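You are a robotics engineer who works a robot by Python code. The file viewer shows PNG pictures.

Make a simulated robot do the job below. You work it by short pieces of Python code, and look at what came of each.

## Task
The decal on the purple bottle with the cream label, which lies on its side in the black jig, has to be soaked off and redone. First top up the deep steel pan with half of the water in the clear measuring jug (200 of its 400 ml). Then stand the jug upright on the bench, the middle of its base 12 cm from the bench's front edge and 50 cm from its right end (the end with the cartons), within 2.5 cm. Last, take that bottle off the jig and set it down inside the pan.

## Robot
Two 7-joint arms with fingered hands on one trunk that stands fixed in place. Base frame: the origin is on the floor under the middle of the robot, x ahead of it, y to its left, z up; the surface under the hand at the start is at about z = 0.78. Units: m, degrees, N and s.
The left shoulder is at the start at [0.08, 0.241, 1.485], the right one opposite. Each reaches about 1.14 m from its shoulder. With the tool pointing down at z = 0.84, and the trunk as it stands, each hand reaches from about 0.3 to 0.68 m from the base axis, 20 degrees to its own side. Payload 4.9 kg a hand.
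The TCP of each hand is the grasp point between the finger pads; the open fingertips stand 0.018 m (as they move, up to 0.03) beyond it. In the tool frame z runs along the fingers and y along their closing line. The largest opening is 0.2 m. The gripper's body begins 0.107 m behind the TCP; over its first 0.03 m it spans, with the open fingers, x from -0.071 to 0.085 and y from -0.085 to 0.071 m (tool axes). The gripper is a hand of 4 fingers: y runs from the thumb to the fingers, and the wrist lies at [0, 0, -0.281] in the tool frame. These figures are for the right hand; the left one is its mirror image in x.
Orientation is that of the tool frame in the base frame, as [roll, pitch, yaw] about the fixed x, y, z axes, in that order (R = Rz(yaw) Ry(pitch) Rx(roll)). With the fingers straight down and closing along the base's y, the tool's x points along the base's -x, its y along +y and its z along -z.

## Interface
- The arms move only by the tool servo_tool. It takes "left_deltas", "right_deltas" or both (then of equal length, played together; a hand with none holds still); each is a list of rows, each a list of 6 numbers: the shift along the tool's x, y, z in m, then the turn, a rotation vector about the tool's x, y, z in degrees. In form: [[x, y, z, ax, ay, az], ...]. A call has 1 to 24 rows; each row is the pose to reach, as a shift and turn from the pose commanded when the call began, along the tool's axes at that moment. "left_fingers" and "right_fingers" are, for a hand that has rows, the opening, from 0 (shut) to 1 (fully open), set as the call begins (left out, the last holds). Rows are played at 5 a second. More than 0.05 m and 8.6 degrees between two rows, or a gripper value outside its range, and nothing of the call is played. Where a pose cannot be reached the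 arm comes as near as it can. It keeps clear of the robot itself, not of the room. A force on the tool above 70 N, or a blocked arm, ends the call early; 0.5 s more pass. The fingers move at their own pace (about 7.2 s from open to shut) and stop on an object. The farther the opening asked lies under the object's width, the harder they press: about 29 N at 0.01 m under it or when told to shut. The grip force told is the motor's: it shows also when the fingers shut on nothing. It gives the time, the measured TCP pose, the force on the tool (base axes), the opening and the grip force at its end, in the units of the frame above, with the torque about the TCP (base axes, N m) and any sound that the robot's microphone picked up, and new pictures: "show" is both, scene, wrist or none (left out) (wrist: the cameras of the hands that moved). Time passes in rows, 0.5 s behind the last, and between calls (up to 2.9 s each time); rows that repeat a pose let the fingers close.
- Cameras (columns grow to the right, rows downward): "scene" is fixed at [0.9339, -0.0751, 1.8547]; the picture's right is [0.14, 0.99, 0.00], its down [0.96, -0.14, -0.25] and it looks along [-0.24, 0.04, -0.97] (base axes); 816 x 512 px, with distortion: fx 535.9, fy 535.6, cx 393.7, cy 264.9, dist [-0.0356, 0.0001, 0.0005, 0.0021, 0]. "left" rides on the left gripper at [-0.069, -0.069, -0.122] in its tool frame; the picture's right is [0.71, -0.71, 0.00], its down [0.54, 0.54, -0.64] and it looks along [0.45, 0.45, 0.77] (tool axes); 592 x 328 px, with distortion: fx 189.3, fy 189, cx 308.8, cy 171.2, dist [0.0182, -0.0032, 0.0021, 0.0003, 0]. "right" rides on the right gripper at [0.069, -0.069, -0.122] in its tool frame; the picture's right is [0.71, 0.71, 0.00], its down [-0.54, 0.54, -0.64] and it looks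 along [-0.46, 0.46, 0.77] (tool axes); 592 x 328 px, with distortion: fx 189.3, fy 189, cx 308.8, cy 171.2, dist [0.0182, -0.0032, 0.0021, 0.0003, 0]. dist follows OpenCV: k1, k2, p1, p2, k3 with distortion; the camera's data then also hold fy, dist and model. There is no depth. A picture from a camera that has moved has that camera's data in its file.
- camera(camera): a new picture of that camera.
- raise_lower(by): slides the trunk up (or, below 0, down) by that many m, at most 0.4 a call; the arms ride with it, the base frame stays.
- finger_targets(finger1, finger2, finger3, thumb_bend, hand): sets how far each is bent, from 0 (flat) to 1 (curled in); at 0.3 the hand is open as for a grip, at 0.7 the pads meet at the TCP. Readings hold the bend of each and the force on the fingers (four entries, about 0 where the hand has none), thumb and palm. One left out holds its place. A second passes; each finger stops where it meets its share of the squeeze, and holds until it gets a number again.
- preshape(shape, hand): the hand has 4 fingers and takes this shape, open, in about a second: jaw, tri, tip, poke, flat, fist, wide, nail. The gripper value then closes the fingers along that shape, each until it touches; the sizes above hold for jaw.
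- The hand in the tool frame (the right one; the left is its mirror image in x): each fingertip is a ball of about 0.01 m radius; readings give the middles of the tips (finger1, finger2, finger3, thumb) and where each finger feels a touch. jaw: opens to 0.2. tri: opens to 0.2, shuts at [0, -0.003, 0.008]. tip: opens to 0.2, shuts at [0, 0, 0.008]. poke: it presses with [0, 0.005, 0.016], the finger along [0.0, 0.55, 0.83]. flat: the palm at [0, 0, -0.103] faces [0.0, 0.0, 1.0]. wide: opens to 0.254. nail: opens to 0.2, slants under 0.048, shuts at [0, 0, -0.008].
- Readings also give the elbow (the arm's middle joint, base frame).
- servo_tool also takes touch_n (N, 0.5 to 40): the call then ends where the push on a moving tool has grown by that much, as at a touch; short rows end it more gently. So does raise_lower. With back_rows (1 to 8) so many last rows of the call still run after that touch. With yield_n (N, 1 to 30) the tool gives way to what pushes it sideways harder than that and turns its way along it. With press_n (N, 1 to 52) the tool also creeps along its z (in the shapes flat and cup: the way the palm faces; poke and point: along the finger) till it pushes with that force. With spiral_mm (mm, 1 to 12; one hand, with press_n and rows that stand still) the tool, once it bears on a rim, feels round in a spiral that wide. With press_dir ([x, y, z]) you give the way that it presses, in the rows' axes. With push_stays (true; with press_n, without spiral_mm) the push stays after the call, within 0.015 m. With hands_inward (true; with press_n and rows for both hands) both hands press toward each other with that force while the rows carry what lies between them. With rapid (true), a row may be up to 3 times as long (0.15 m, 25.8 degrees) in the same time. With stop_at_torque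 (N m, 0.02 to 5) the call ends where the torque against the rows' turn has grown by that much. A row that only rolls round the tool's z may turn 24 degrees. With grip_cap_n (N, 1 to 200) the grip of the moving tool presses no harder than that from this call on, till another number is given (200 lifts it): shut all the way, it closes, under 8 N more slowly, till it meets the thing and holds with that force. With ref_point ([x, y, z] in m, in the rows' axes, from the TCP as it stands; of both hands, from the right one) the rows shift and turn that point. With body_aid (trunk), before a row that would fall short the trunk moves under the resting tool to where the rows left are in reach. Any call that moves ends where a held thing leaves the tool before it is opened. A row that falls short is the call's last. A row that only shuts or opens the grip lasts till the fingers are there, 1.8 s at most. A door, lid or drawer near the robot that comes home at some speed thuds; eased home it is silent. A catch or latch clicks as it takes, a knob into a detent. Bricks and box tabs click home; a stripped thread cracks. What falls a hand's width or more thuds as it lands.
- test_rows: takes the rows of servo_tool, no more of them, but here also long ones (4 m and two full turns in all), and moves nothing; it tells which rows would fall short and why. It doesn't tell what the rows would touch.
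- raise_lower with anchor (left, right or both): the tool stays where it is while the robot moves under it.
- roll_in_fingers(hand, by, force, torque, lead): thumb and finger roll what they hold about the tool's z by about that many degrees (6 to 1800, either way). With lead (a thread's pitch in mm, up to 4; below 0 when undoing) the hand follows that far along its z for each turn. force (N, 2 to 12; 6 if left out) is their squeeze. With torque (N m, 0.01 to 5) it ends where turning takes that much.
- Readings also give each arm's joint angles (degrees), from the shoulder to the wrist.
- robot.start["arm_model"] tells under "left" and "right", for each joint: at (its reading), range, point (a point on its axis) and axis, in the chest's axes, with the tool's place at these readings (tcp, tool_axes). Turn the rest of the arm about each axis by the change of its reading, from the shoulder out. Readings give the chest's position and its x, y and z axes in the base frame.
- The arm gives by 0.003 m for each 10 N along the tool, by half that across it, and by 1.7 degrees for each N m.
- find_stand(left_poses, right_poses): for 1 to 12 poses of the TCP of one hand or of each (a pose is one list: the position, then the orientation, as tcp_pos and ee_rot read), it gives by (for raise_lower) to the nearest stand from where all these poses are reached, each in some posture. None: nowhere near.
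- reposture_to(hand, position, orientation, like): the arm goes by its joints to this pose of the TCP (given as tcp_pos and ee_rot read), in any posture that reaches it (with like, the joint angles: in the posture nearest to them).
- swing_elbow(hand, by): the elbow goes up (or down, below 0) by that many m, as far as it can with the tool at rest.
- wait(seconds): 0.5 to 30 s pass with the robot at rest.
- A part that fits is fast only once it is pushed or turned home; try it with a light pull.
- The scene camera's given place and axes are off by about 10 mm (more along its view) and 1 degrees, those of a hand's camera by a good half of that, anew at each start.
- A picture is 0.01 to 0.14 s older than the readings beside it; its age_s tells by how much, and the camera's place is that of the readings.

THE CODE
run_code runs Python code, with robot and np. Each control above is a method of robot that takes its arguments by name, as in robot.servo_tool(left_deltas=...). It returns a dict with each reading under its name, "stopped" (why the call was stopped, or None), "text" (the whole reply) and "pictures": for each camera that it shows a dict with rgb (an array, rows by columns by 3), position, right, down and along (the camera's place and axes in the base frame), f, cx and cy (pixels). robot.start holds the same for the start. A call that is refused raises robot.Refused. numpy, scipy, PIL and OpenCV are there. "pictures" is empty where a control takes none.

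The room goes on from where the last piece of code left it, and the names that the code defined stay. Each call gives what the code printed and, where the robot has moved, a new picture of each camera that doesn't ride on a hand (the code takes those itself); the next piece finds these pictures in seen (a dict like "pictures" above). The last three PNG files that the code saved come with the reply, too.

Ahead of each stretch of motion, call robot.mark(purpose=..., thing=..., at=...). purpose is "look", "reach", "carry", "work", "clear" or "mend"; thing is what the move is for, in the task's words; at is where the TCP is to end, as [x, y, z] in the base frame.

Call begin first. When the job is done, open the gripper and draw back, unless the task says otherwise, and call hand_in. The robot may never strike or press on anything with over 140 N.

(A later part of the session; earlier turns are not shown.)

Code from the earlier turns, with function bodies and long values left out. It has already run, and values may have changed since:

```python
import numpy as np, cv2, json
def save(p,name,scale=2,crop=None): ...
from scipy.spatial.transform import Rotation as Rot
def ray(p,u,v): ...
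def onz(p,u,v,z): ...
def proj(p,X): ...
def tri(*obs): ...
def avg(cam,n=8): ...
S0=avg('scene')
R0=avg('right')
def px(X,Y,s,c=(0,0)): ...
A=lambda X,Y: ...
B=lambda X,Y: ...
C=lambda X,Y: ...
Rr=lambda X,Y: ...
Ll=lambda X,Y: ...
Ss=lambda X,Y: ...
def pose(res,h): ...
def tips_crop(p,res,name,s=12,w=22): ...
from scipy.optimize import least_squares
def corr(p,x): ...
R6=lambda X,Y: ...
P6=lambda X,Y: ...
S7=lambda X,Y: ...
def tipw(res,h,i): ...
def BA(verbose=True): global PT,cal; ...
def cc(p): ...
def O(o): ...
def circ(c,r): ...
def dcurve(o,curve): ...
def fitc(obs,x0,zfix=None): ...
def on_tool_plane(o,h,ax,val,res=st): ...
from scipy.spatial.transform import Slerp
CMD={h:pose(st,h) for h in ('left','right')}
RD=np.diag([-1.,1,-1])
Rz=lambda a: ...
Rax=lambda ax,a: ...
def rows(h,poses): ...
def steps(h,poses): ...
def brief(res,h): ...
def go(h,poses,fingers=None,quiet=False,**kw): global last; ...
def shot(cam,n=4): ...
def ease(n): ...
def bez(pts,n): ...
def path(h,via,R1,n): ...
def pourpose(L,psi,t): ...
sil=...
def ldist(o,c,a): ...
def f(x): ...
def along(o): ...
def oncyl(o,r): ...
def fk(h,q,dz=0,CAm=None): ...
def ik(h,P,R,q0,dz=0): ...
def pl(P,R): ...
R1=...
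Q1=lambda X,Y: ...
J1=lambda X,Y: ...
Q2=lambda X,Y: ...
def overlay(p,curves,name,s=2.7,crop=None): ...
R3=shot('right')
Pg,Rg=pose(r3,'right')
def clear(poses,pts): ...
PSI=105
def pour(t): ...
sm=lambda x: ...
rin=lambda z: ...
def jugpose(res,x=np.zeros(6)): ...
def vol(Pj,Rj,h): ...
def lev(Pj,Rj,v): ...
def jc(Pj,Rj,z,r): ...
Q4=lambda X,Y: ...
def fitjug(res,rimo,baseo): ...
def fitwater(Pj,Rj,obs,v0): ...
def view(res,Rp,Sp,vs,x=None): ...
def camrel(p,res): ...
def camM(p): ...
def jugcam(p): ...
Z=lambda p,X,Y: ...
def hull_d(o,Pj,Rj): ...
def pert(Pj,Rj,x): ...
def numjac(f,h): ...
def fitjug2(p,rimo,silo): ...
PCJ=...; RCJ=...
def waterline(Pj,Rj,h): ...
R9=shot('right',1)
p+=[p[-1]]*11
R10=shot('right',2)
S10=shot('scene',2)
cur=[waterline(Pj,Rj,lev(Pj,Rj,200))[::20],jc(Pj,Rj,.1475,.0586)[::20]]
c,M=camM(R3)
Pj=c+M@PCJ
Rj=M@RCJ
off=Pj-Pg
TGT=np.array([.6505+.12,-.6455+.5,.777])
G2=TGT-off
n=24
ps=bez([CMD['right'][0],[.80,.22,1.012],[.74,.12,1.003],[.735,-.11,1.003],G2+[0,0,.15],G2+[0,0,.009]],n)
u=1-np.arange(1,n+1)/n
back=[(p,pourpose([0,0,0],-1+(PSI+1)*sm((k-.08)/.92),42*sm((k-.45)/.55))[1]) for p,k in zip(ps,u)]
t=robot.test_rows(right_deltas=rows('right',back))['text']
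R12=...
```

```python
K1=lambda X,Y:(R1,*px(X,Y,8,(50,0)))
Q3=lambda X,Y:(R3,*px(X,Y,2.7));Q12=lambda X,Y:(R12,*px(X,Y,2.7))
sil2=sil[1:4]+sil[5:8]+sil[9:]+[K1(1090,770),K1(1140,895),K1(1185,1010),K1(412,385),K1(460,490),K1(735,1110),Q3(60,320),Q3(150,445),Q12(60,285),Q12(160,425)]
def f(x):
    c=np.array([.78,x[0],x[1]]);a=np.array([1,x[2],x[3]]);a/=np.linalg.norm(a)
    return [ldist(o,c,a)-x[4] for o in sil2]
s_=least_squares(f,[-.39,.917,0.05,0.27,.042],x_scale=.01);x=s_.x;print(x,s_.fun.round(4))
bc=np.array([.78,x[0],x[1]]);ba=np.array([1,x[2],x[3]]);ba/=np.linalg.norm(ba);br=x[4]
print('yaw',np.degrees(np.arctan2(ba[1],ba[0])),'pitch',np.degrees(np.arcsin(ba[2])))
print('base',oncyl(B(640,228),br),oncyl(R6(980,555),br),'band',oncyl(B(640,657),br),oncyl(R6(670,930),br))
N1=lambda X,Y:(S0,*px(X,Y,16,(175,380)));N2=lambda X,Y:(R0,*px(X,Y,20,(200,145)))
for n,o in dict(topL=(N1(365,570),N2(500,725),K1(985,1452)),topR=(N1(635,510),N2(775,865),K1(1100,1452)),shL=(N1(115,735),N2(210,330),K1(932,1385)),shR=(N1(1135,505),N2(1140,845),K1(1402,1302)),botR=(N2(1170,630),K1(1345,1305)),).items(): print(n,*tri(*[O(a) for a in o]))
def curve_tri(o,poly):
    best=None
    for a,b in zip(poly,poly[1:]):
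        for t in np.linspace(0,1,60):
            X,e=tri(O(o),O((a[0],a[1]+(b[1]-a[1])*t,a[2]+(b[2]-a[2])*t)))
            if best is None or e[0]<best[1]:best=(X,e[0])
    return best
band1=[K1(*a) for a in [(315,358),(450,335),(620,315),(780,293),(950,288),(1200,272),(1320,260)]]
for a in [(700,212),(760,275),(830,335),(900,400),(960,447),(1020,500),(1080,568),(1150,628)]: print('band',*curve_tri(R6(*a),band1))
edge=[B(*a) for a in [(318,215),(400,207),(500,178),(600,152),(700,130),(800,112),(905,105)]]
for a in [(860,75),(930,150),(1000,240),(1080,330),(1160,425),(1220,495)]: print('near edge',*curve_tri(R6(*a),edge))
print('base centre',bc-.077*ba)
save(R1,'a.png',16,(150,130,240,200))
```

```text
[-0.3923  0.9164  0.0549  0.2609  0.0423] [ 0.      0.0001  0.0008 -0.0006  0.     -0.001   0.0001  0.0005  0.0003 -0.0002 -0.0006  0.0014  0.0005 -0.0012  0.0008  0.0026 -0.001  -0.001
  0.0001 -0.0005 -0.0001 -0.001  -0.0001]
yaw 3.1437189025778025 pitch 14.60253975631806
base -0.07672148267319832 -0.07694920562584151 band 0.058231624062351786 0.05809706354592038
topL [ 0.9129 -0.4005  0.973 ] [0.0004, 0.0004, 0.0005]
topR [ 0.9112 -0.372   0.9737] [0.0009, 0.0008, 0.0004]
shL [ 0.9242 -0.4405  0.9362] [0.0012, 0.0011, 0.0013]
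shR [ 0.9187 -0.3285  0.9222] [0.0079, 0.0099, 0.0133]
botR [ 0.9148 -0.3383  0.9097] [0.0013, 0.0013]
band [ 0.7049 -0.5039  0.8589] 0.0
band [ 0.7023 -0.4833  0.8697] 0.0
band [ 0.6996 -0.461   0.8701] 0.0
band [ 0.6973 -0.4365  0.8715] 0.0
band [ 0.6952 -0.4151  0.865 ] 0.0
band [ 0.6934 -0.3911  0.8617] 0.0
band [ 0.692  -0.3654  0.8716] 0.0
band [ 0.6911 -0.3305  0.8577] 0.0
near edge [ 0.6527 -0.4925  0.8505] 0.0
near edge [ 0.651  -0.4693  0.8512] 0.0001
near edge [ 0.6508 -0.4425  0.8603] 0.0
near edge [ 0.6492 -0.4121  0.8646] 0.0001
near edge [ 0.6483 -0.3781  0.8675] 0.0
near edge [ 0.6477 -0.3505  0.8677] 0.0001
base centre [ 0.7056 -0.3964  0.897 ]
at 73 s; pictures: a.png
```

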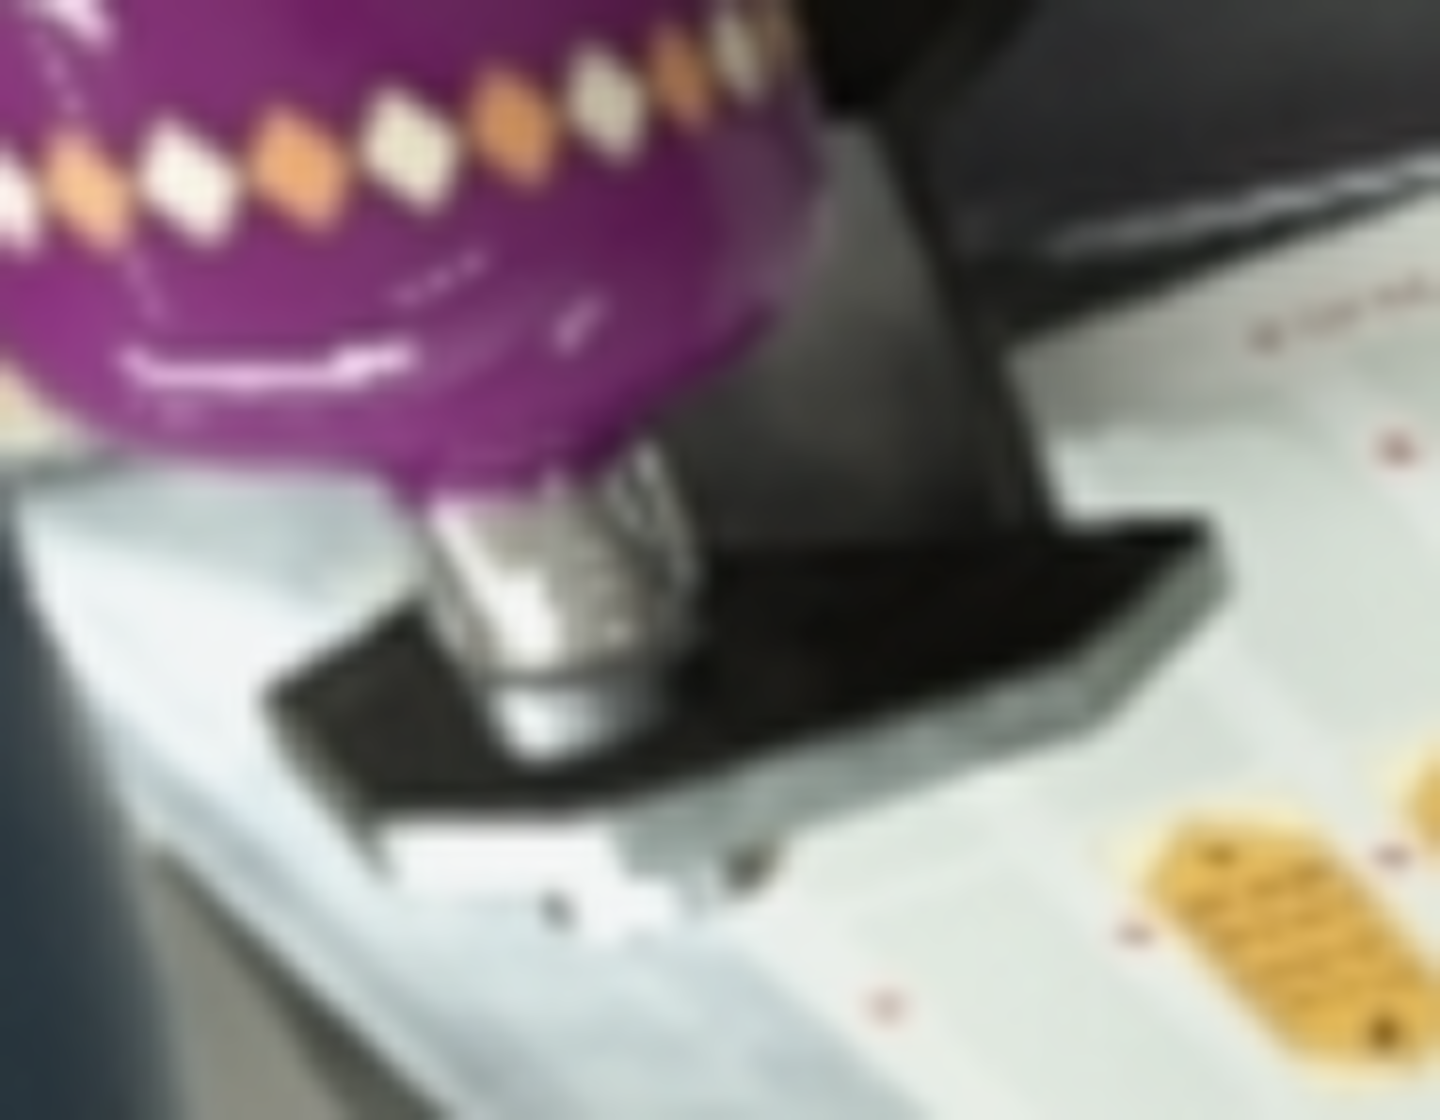

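```python
def place_pose(C,pitch,roll,yaw=0,R0_=None,dep=.005):
    R=Rz(yaw)@Rax([1,0,0],roll)@Rax([0,1,0],-pitch)@Rz(-45)@RD
    return np.array(C)-dep*R[:,2],R
for C,pi,ro,ya in [([.885,.235,.98],14,8,0),([.875,.235,.98],14,8,0),([.875,.235,.98],12,10,0),([.88,.24,.98],16,10,0),([.88,.24,.98],20,5,0),([.88,.24,.98],18,5,10),([.89,.25,.98],14,5,0)]:
    P,R=place_pose(C,pi,ro,ya)
    q,e=ik('right',P,R,np.array([-13,83,-92,41,70,-70,-20.]),-.2)
    seq=[(np.array([.77,-.146,1.03]),place_pose(C,pi,0)[1]),(np.array([.77,.1,1.03]),R),(P,R)]
    print(C,pi,ro,ya,R[:,2],q.round(0),round(e,1),robot.test_rows(right_deltas=rows('right',seq))['text'].split('\n')[0])
```

```text
[0.885, 0.235, 0.98] 14 8 0 [ 0.2419  0.135  -0.9609] [-19.  86. -83.  25.  78. -74.   0.] 0.0 every row is in reach
[0.875, 0.235, 0.98] 14 8 0 [ 0.2419  0.135  -0.9609] [-16.  86. -84.  32.  77. -75.   4.] 0.0 every row is in reach
[0.875, 0.235, 0.98] 12 10 0 [ 0.2079  0.1699 -0.9633] [-16.  86. -82.  30.  80. -75.   2.] 0.0 every row is in reach
[0.88, 0.24, 0.98] 16 10 0 [ 0.2756  0.1669 -0.9467] [-14.  86. -84.  36.  76. -72.   7.] 0.0 every row is in reach
[0.88, 0.24, 0.98] 20 5 0 [ 0.342   0.0819 -0.9361] [-15.  86. -87.  38.  72. -73.  11.] 0.0 every row is in reach
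[0.88, 0.24, 0.98] 18 5 10 [ 0.2899  0.1353 -0.9474] [-15.  86. -85.  36.  76. -73.  -3.] 0.0 every row is in reach
[0.89, 0.25, 0.98] 14 5 0 [ 0.2419  0.0846 -0.9666] [-27.  87. -84.  11.  79. -73.  -6.] 9.6 right hand would fall short: row 3 (row 3: the arm is stretched; short by 0.014 m and 0.0 degrees; no clear posture reaches the last pose from here; it does with the tool turned by [21.0, -22.0, 3.0] degrees about the base axes; with body_aid the robot looks for a place from which the rows are in reach)
at 73 s; pictures: scene
```

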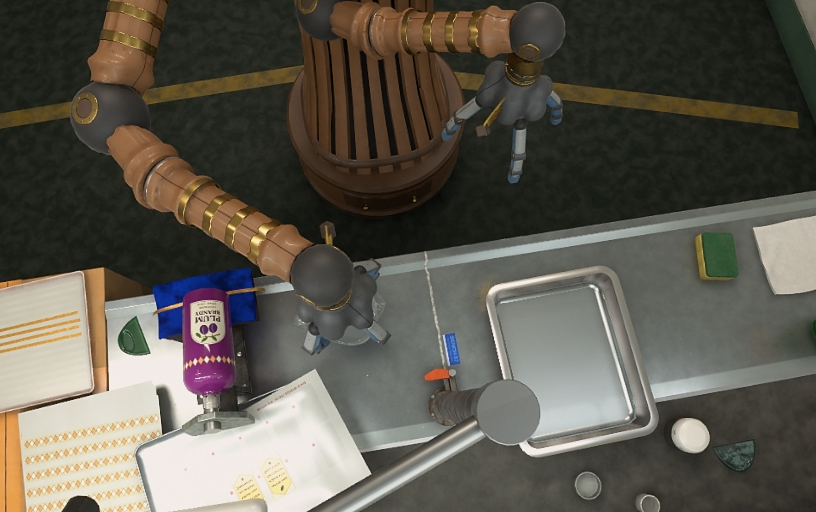

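```python
byaw=np.degrees(np.arctan2(ba[1],ba[0]));bpit=np.degrees(np.arcsin(ba[2]))
RB0=Rz(byaw)@Rax([0,1,0],-bpit)   # bottle frame: x along axis
RBG=RB0@Rax([0,1,0],-12)@Rz(-45)@RD
GB=bc+.006*ba-.006*RB0[:,2]-.008*RBG[:,2];print(GB)
PRE=GB+.09*RB0[:,2]
P,R=CMD['right']
up=[(P,R)]*5+[(P+[0,0,z],R) for z in (.003,.012,.028,.05,.072)]
ps=bez([P+[0,0,.072],P+[0,0,.13],[.765,-.25,1.03],[PRE[0],PRE[1],1.03],PRE],400)
s_=np.r_[0,np.cumsum(np.linalg.norm(np.diff(ps,axis=0),axis=1))];e=np.sin(np.pi/2*np.arange(1,15)/14)
ps=np.stack([np.interp(e*s_[-1],s_,ps[:,k]) for k in range(3)],1);sl=Slerp([0,1],Rot.from_matrix([R,RBG]))
p=up+[(q,sl(sm(k)).as_matrix()) for q,k in zip(ps,np.arange(1,15)/14)]
T=np.array([[.092,0,.008],[0,.092,.008],[-.092,0,.008],[0,-.092,.008]])
for q,r in p[8:]:
    W=q+T@r.T;w=W-bc;print(q,W[:,2].min().round(3),(np.linalg.norm(w-np.outer(w@ba,ba),axis=1).min()-.0523).round(3))
print(steps('right',p));t=robot.test_rows(right_deltas=rows('right',p))['text'];print(t)
```

```text
[ 0.7837 -0.3921  0.9193]
[ 0.7688 -0.1465  0.9519] 0.944 0.124
[ 0.7688 -0.1465  0.9739] 0.966 0.127
[ 0.7684 -0.159   1.0009] 0.992 0.122
[ 0.7674 -0.1858  1.0147] 1.005 0.104
[ 0.7665 -0.2147  1.0212] 1.009 0.084
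[ 0.7656 -0.243   1.0244] 1.01 0.067
[ 0.7647 -0.2699  1.0257] 1.009 0.055
[ 0.764  -0.295   1.0259] 1.006 0.049
[ 0.7633 -0.318   1.0251] 1.002 0.047
[ 0.7626 -0.3385  1.0237] 0.998 0.046
[ 0.7621 -0.3562  1.0216] 0.993 0.044
[ 0.7617 -0.3709  1.019 ] 0.988 0.045
[ 0.7614 -0.3822  1.0158] 0.982 0.046
[ 0.7612 -0.3898  1.012 ] 0.977 0.046
[ 0.7611 -0.393   1.0081] 0.972 0.045
[ 0.7611 -0.3933  1.0064] 0.97 0.044
(np.float64(0.03018998795400825), np.float64(2.8650941343702523))
every row is in reach
right fingertips at the last pose, as now bent (base frame): [[0.723, -0.348, 0.98], [0.804, -0.342, 1.02], [0.808, -0.433, 1.02], [0.728, -0.437, 0.982]]
at 73 s; pictures: scene
```

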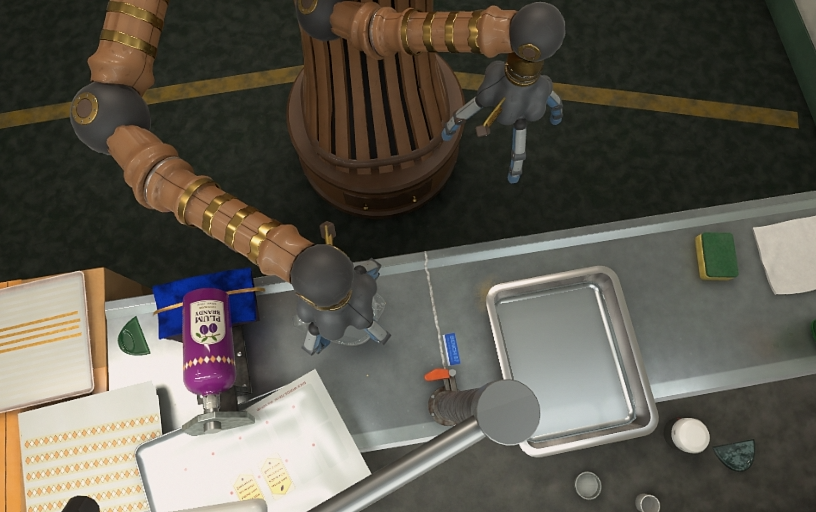

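```python
P,R=CMD['right']
robot.mark(purpose='clear',thing='clear measuring jug',at=[*map(float,P+[0,0,.06])])
r13=go('right',[(P,R)]*6+[(P+[0,0,.06*e],R) for e in ease(5)],fingers=.83,quiet=True)
print(r13['stopped'],r13['right_tcp_pos'],r13['right_width'],r13['right_contact_force'],r13['right_finger forces'])
if not r13['stopped'] and r13['right_width']>.15:
    robot.mark(purpose='reach',thing='purple bottle with the cream label',at=[*map(float,GB)])
    r14=go('right',path('right',[P+[0,-.02,.12],[.765,-.27,1.025],[PRE[0],PRE[1],1.025],PRE],RBG,13))
    R14=shot('right');S14=shot('scene');save(R14,'a.png',2.7);save(S14,'b.png',8,(280,240,480,380))
```

```text
None [0.7697, -0.1456, 0.9614] 0.1678 [0.6, 0.7, -0.2] [0.0, 0.0, 0.0, 0.0, 0.1, 0.0]
t 79.8 stopped None
right_tcp_pos: [0.7605, -0.3932, 1.0056]
right_ee_rot: [160.8, 18.6, 134.9]
right_contact_force: [0.2, 0.0, -0.5]
right_wrist_torque: [0.0, 0.01, 0.03]
right_width: 0.1678
right_grasp_force: 0.0
right_shape: jaw
right_bend: [0.37, 0.37, 0.37, 0.37]
right_finger forces: [0.1, 0.2, 0.0, 0.0, 0.0, 0.0]
right_fingertips: [[0.093, -0.0002, 0.0085], [0.0007, 0.0933, 0.0077], [-0.093, -0.0003, 0.0087], [0.0003, -0.093, 0.0099]]
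right_joint angles: [65.6, 72.4, -78.6, 108.0, 60.7, -84.0, -10.7]
right_elbow: [0.2935, -0.6151, 1.1584]
right joints allow a turn about the tool's z of: [210.0, -170.0]
trunk travel left (down, up): [-0.303, 0.537]
chest position: [0.0034, -0.0032, 1.2854]
at 80 s; pictures: scene, a.png, b.png
```

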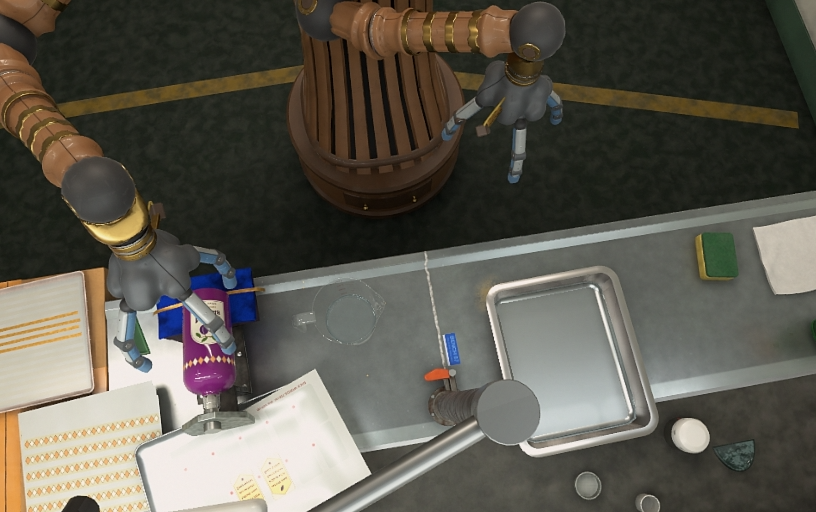

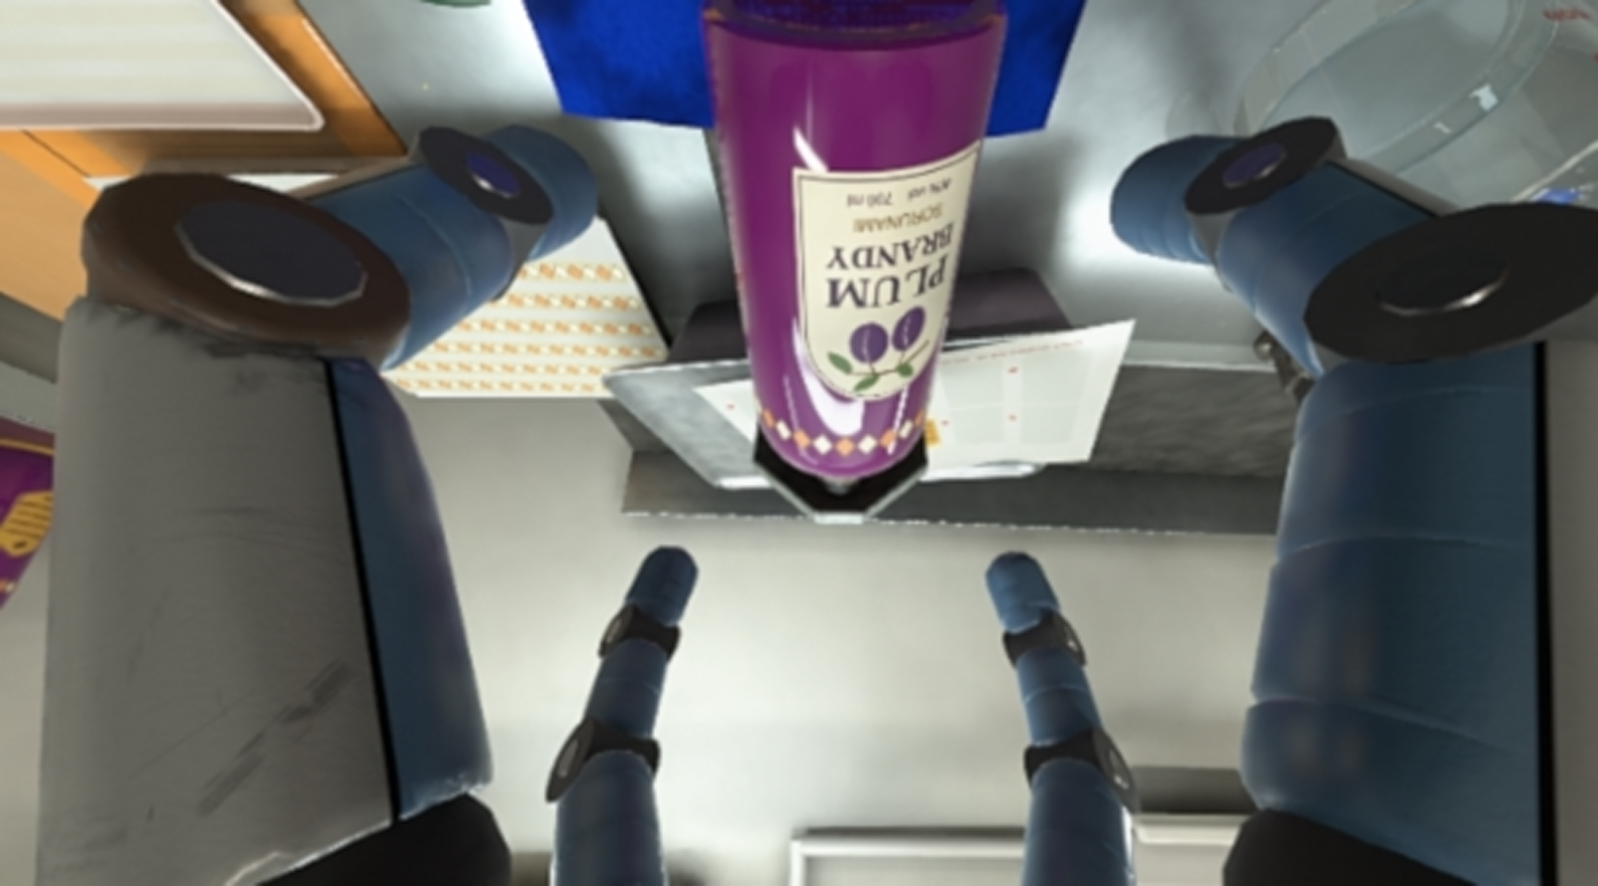

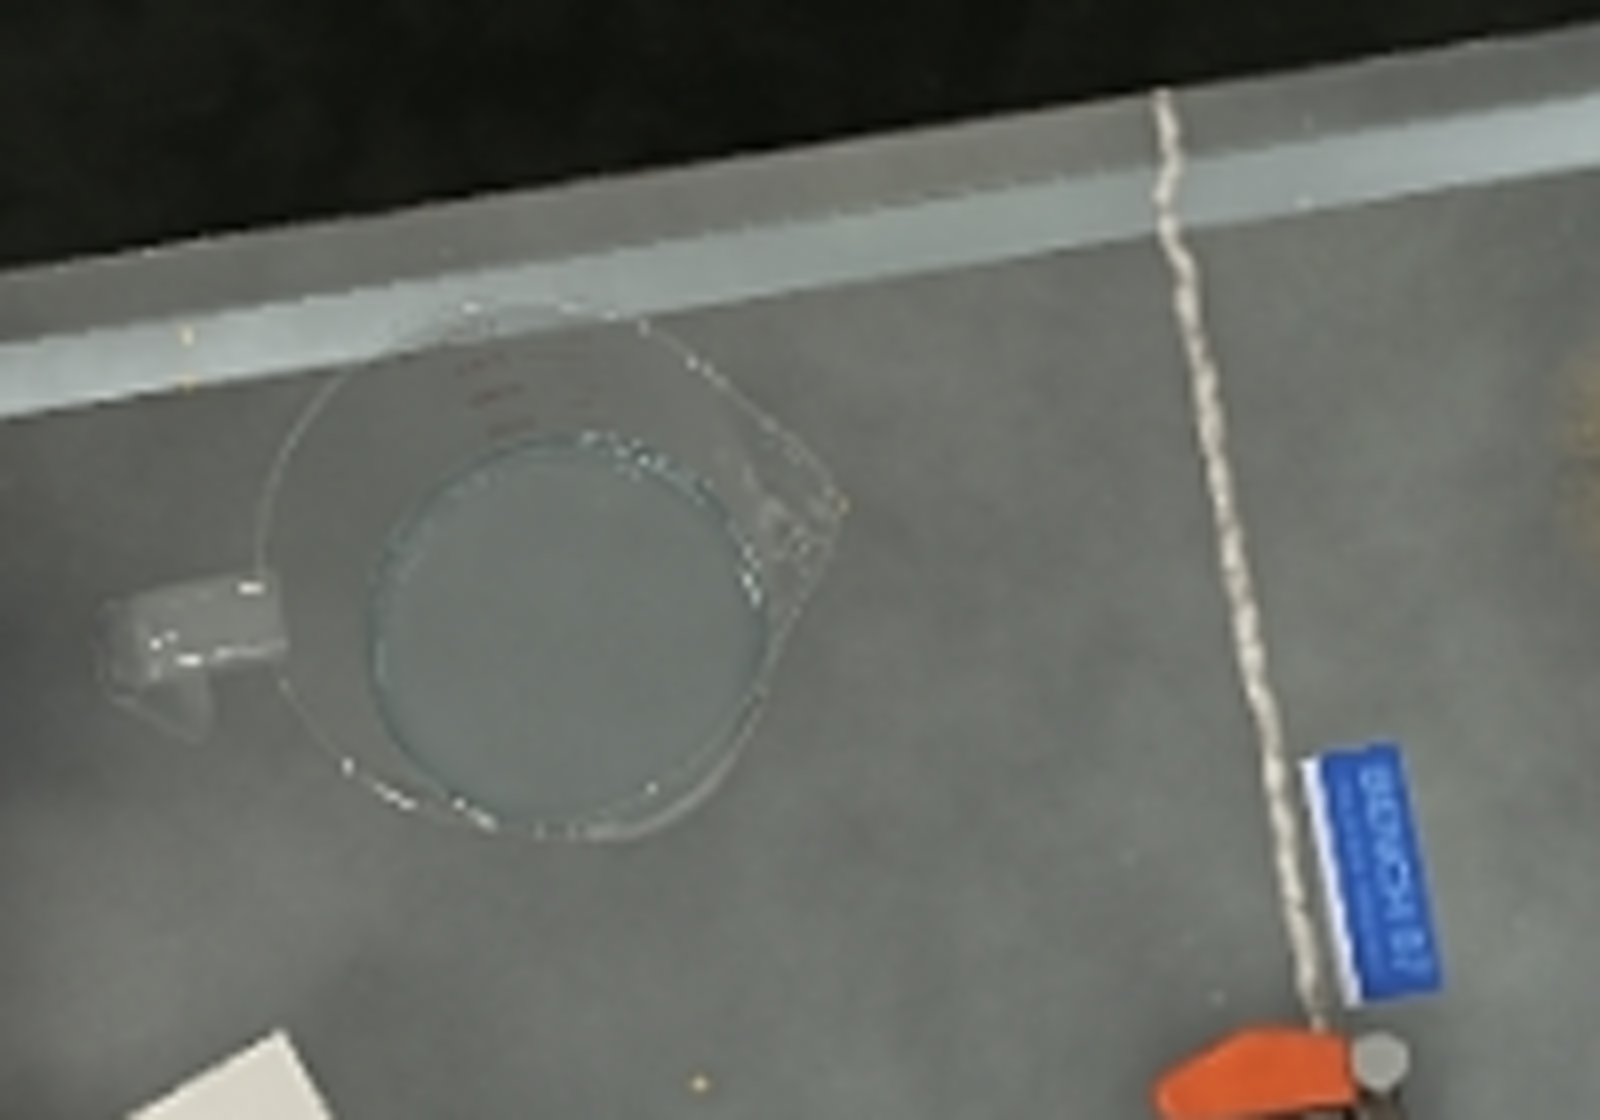

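```python
A14=lambda X,Y:(S14,*px(X,Y,8,(280,240)));Q14=lambda X,Y:(R14,*px(X,Y,2.7))
print('jug rim',*fitc([A14(*a) for a in [(260,545),(285,450),(340,378),(470,307),(575,307),(643,325),(283,685),(348,766),(400,800),(540,832)]],[.77,-.146,.92,.0586],zfix=.9245))
for a in [(298,3),(350,75),(404,148)]: print('right end',*curve_tri(Q14(*a),[S7(748,560),S7(765,1050)]),onz(*O(Q14(*a)),.777))
print('end by scene',onz(*O(S7(748,560)),.777),onz(*O(S7(765,1050)),.777))
sil2+=[Q14(*a) for a in [(706,50),(724,180),(742,300),(756,410),(1002,50),(976,180),(950,300),(929,410)]]
s_=least_squares(f,[-.39,.917,0.05,0.27,.042],x_scale=.01);x=s_.x;print(x,s_.fun.round(4))
bc=np.array([.78,x[0],x[1]]);ba=np.array([1,x[2],x[3]]);ba/=np.linalg.norm(ba);br=x[4]
print('base',oncyl(Q14(855,48),br))
for a in [(620,121),(700,127)]: print('pad far edge',*curve_tri(Q14(*a),[B(358,535),B(420,522),B(495,503)]))
print('pad far edge',*curve_tri(Q14(995,135),[B(790,447),B(860,428),B(937,420)]))
```

```text
jug rim [ 0.7724 -0.1435  0.92    0.0592] [0.1 0.2 0.  0.1 0.3 0.1 0.1 0.2 0.3 0.3]
right end [ 0.7759 -0.6437  0.7798] 0.0001 [ 0.7774 -0.6463  0.777 ]
right end [ 0.803  -0.6408  0.7848] 0.0002 [ 0.8078 -0.6471  0.777 ]
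right end [ 0.8328 -0.6337  0.7958] 0.0017 [ 0.847  -0.6476  0.777 ]
end by scene [ 0.6873 -0.6449  0.777 ] [ 0.8303 -0.6452  0.777 ]
[-0.392   0.9165  0.0527  0.2651  0.0421] [ 0.0004  0.0004  0.001  -0.0007  0.0001 -0.0007  0.0006  0.0009  0.0006 -0.0003 -0.0007  0.0014  0.0005 -0.0011  0.001   0.0028 -0.0004 -0.0004
  0.0001 -0.0007 -0.     -0.0011 -0.     -0.0018 -0.0012 -0.0009  0.0007 -0.0008 -0.0002 -0.0003  0.0007]
base -0.07727620073608134
pad far edge [ 0.76   -0.4796  0.8691] 0.0
pad far edge [ 0.7583 -0.4511  0.8732] 0.0024
pad far edge [ 0.7534 -0.3377  0.8732] 0.0
at 80 s; pictures: none, as the robot has not moved
```

```python
byaw=np.degrees(np.arctan2(ba[1],ba[0]));bpit=np.degrees(np.arcsin(ba[2]))
RB0=Rz(byaw)@Rax([0,1,0],-bpit)
RBG=RB0@Rax([0,1,0],-12)@Rz(-45)@RD
GB=bc+.008*ba-.0055*RB0[:,2]-.008*RBG[:,2];print(GB)
r15=go('right',path('right',[GB],RBG,8),fingers=.775,quiet=True)
print(r15['stopped'],r15['right_tcp_pos'],r15['right_width'],r15['right_contact_force'],r15['right_finger forces'])
R15=shot('right',2)
if not r15['stopped'] and max(r15['right_finger forces'])<2:
    r16=go('right',[CMD['right']]*8,fingers=.5,grip_cap_n=20)
R16=shot('right');S16=shot('scene');save(R15,'a.png',2.2);save(R16,'b.png',2.2);save(S16,'c.png',6,(100,250,320,460))
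```

```text
[ 0.7855 -0.3918  0.9204]
None [0.7855, -0.3921, 0.92] 0.1535 [0.0, -0.2, -0.2] [0.0, 0.0, 0.1, 0.0, 0.0, 0.0]
t 85.0 stopped None
right_tcp_pos: [0.7849, -0.3924, 0.9203]
right_ee_rot: [160.3, 18.7, 134.7]
right_contact_force: [-1.4, 0.6, -0.3]
right_mean force: [-0.54, 0.04, 0.05]
right_wrist_torque: [0.02, -0.21, -0.06]
right_width: 0.1109
right_grasp_force: 20.5
right_shape: jaw
right_bend: [0.5, 0.49, 0.47, 0.47]
right_finger forces: [20.2, 18.5, 19.7, 0.1, 18.7, 0.1]
right_fingertips: [[0.0604, 0.0029, 0.0068], [0.0046, 0.0645, 0.0075], [-0.0675, -0.0029, 0.0073], [0.0, -0.0665, 0.0079]]
right_touch: [[0.0563, -0.0008, 0.0059], [0.0, 0.0589, 0.0073], [-0.0619, 0.0013, 0.0089], [0.0047, -0.0628, -0.0028]]
right_joint angles: [64.4, 66.9, -83.8, 102.4, 54.0, -77.6, -13.0]
right_elbow: [0.2968, -0.5942, 1.1132]
right joints allow a turn about the tool's z of: [240.0, -180.0]
trunk travel left (down, up): [-0.303, 0.537]
chest position: [0.0034, -0.0033, 1.2855]
at 85 s; pictures: scene, a.png, b.png, c.png
```

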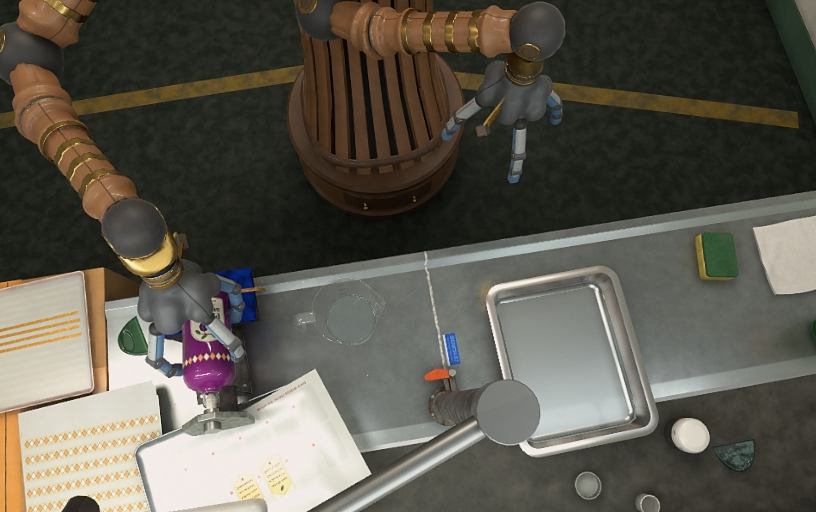

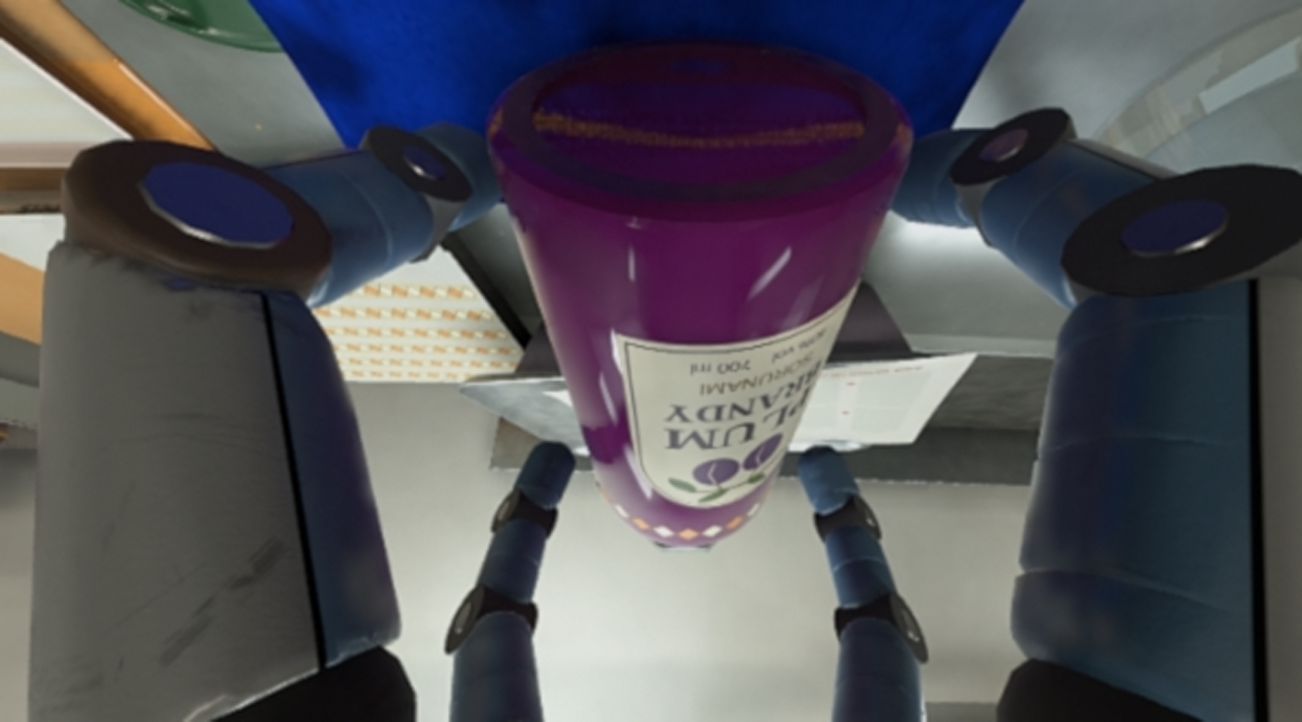

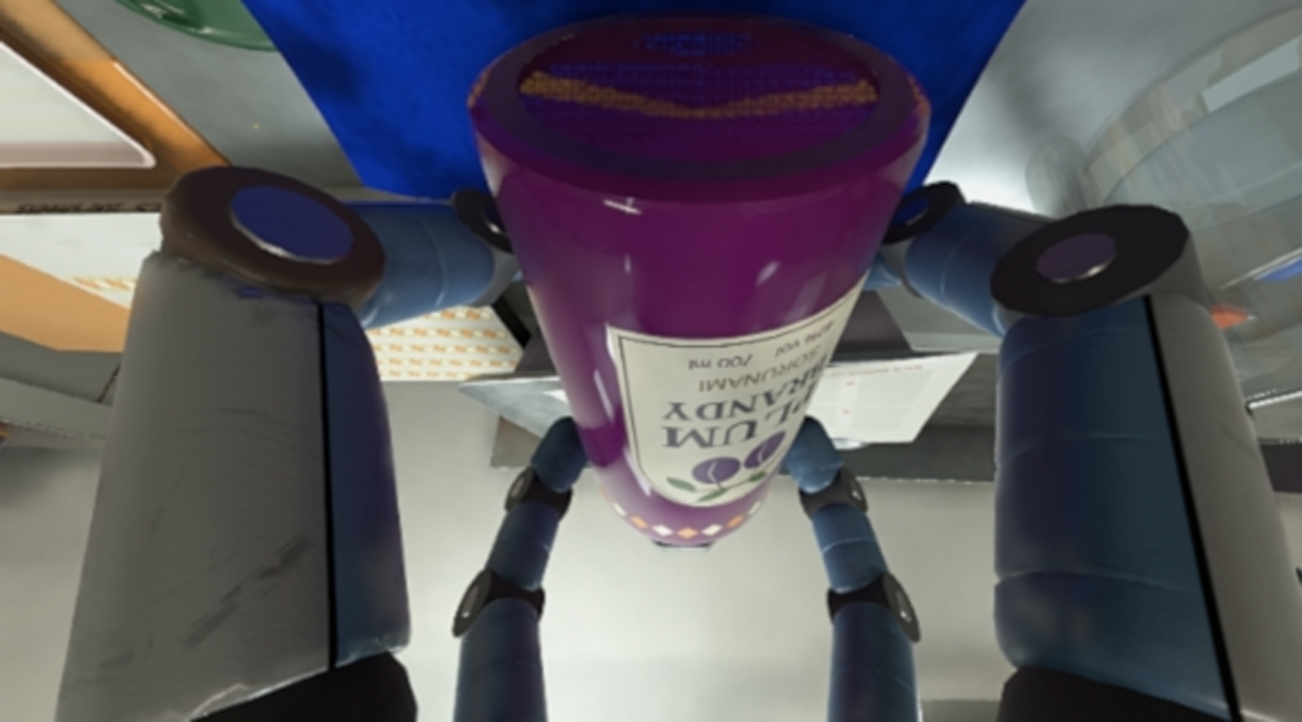

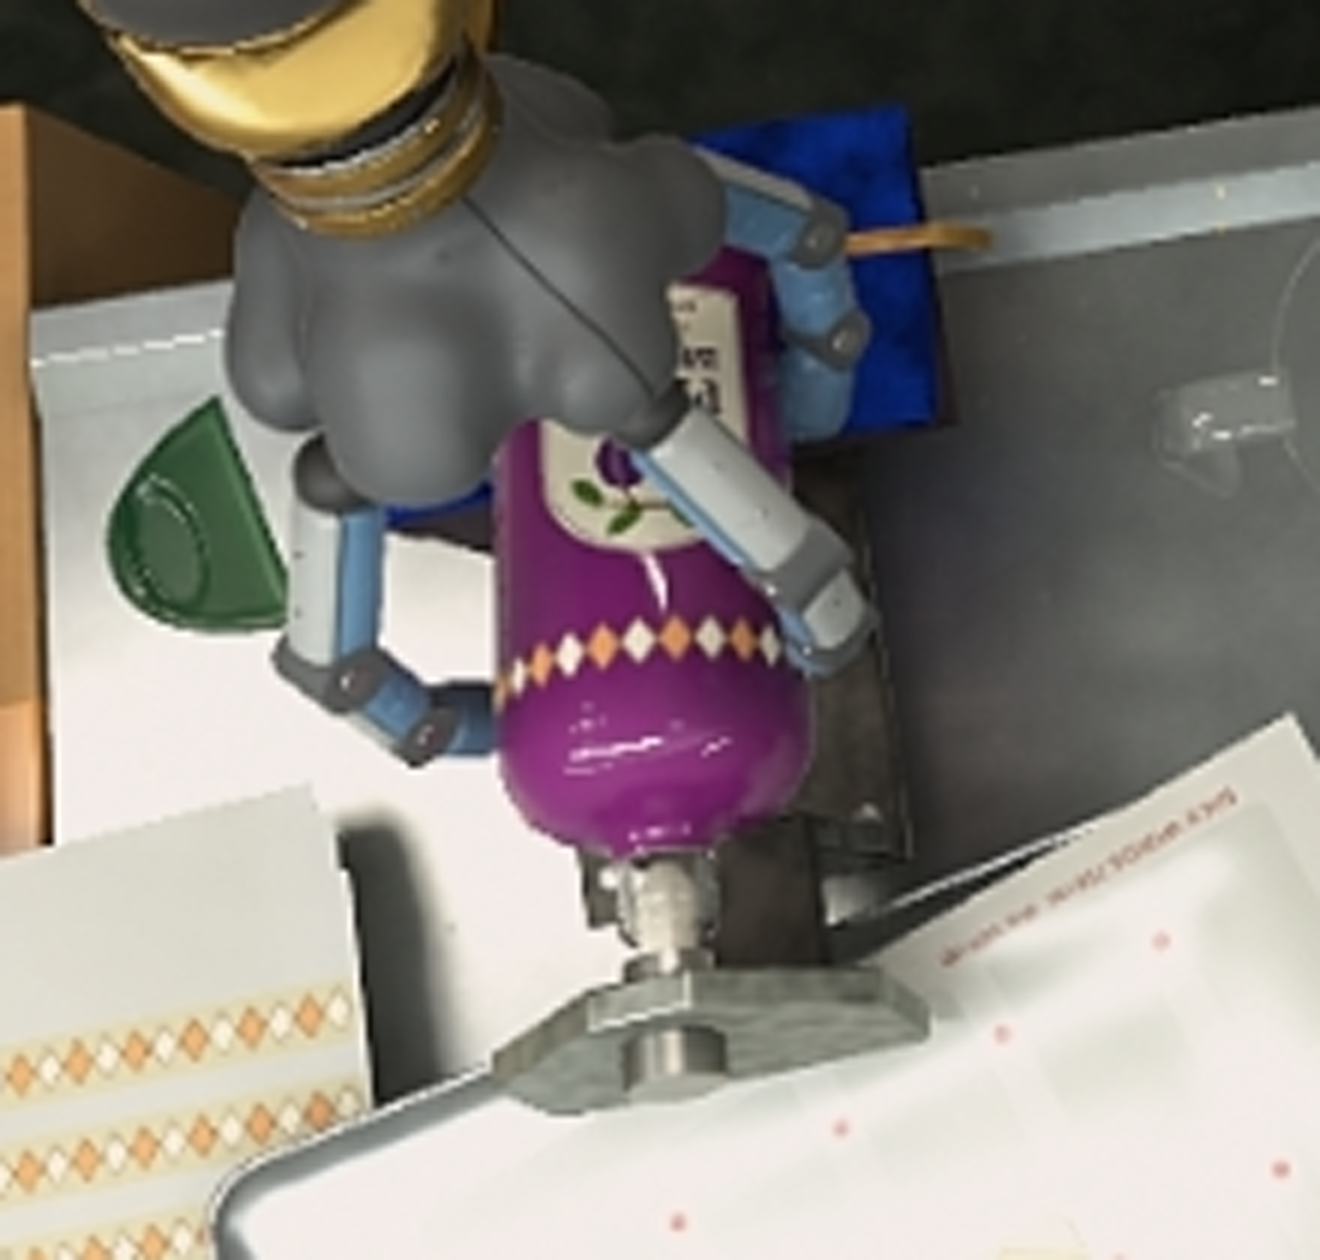

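```python
P,R=CMD['right'];mouth=bc+(.130-.005)*ba
ex=[]
for e in np.linspace(0,1,11)[1:]:
    dR=Rax(RB0[:,1],6.0*e**.85);m=mouth-.04*e*ba+[0,0,.0012*min(1,e*4)]
    ex.append((m+dR@(P-mouth),dR@R))
robot.mark(purpose='work',thing='draw the purple bottle off the black jig',at=[*map(float,ex[-1][0])])
r17=go('right',ex,touch_n=12)
R17=shot('right');S17=shot('scene');save(R17,'b.png',2.7);save(S17,'c.png',6,(100,250,320,460))
```

```text
t 87.3 stopped None
right_tcp_pos: [0.7446, -0.3936, 0.9228]
right_ee_rot: [164.7, 14.8, 135.8]
right_contact_force: [0.6, -0.4, -2.8]
right_wrist_torque: [0.02, -0.03, -0.01]
right_width: 0.1111
right_grasp_force: 20.0
right_shape: jaw
right_bend: [0.5, 0.48, 0.47, 0.47]
right_finger forces: [22.0, 21.8, 22.4, 0.1, 21.1, 0.0]
right_fingertips: [[0.0608, 0.0024, 0.0065], [0.0035, 0.0647, 0.0081], [-0.0663, -0.0026, 0.0079], [-0.0004, -0.066, 0.0073]]
right_touch: [[0.0552, -0.0021, 0.0063], [-0.0002, 0.0593, 0.0082], [-0.063, 0.0023, 0.0086], [0.0045, -0.0627, -0.002]]
right_joint angles: [66.0, 68.3, -84.3, 105.3, 58.5, -83.1, -11.9]
right_elbow: [0.2875, -0.6052, 1.1241]
right joints allow a turn about the tool's z of: [230.0, -170.0]
trunk travel left (down, up): [-0.303, 0.537]
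chest position: [0.0051, -0.0025, 1.2857]
at 87 s; pictures: scene, b.png, c.png
```

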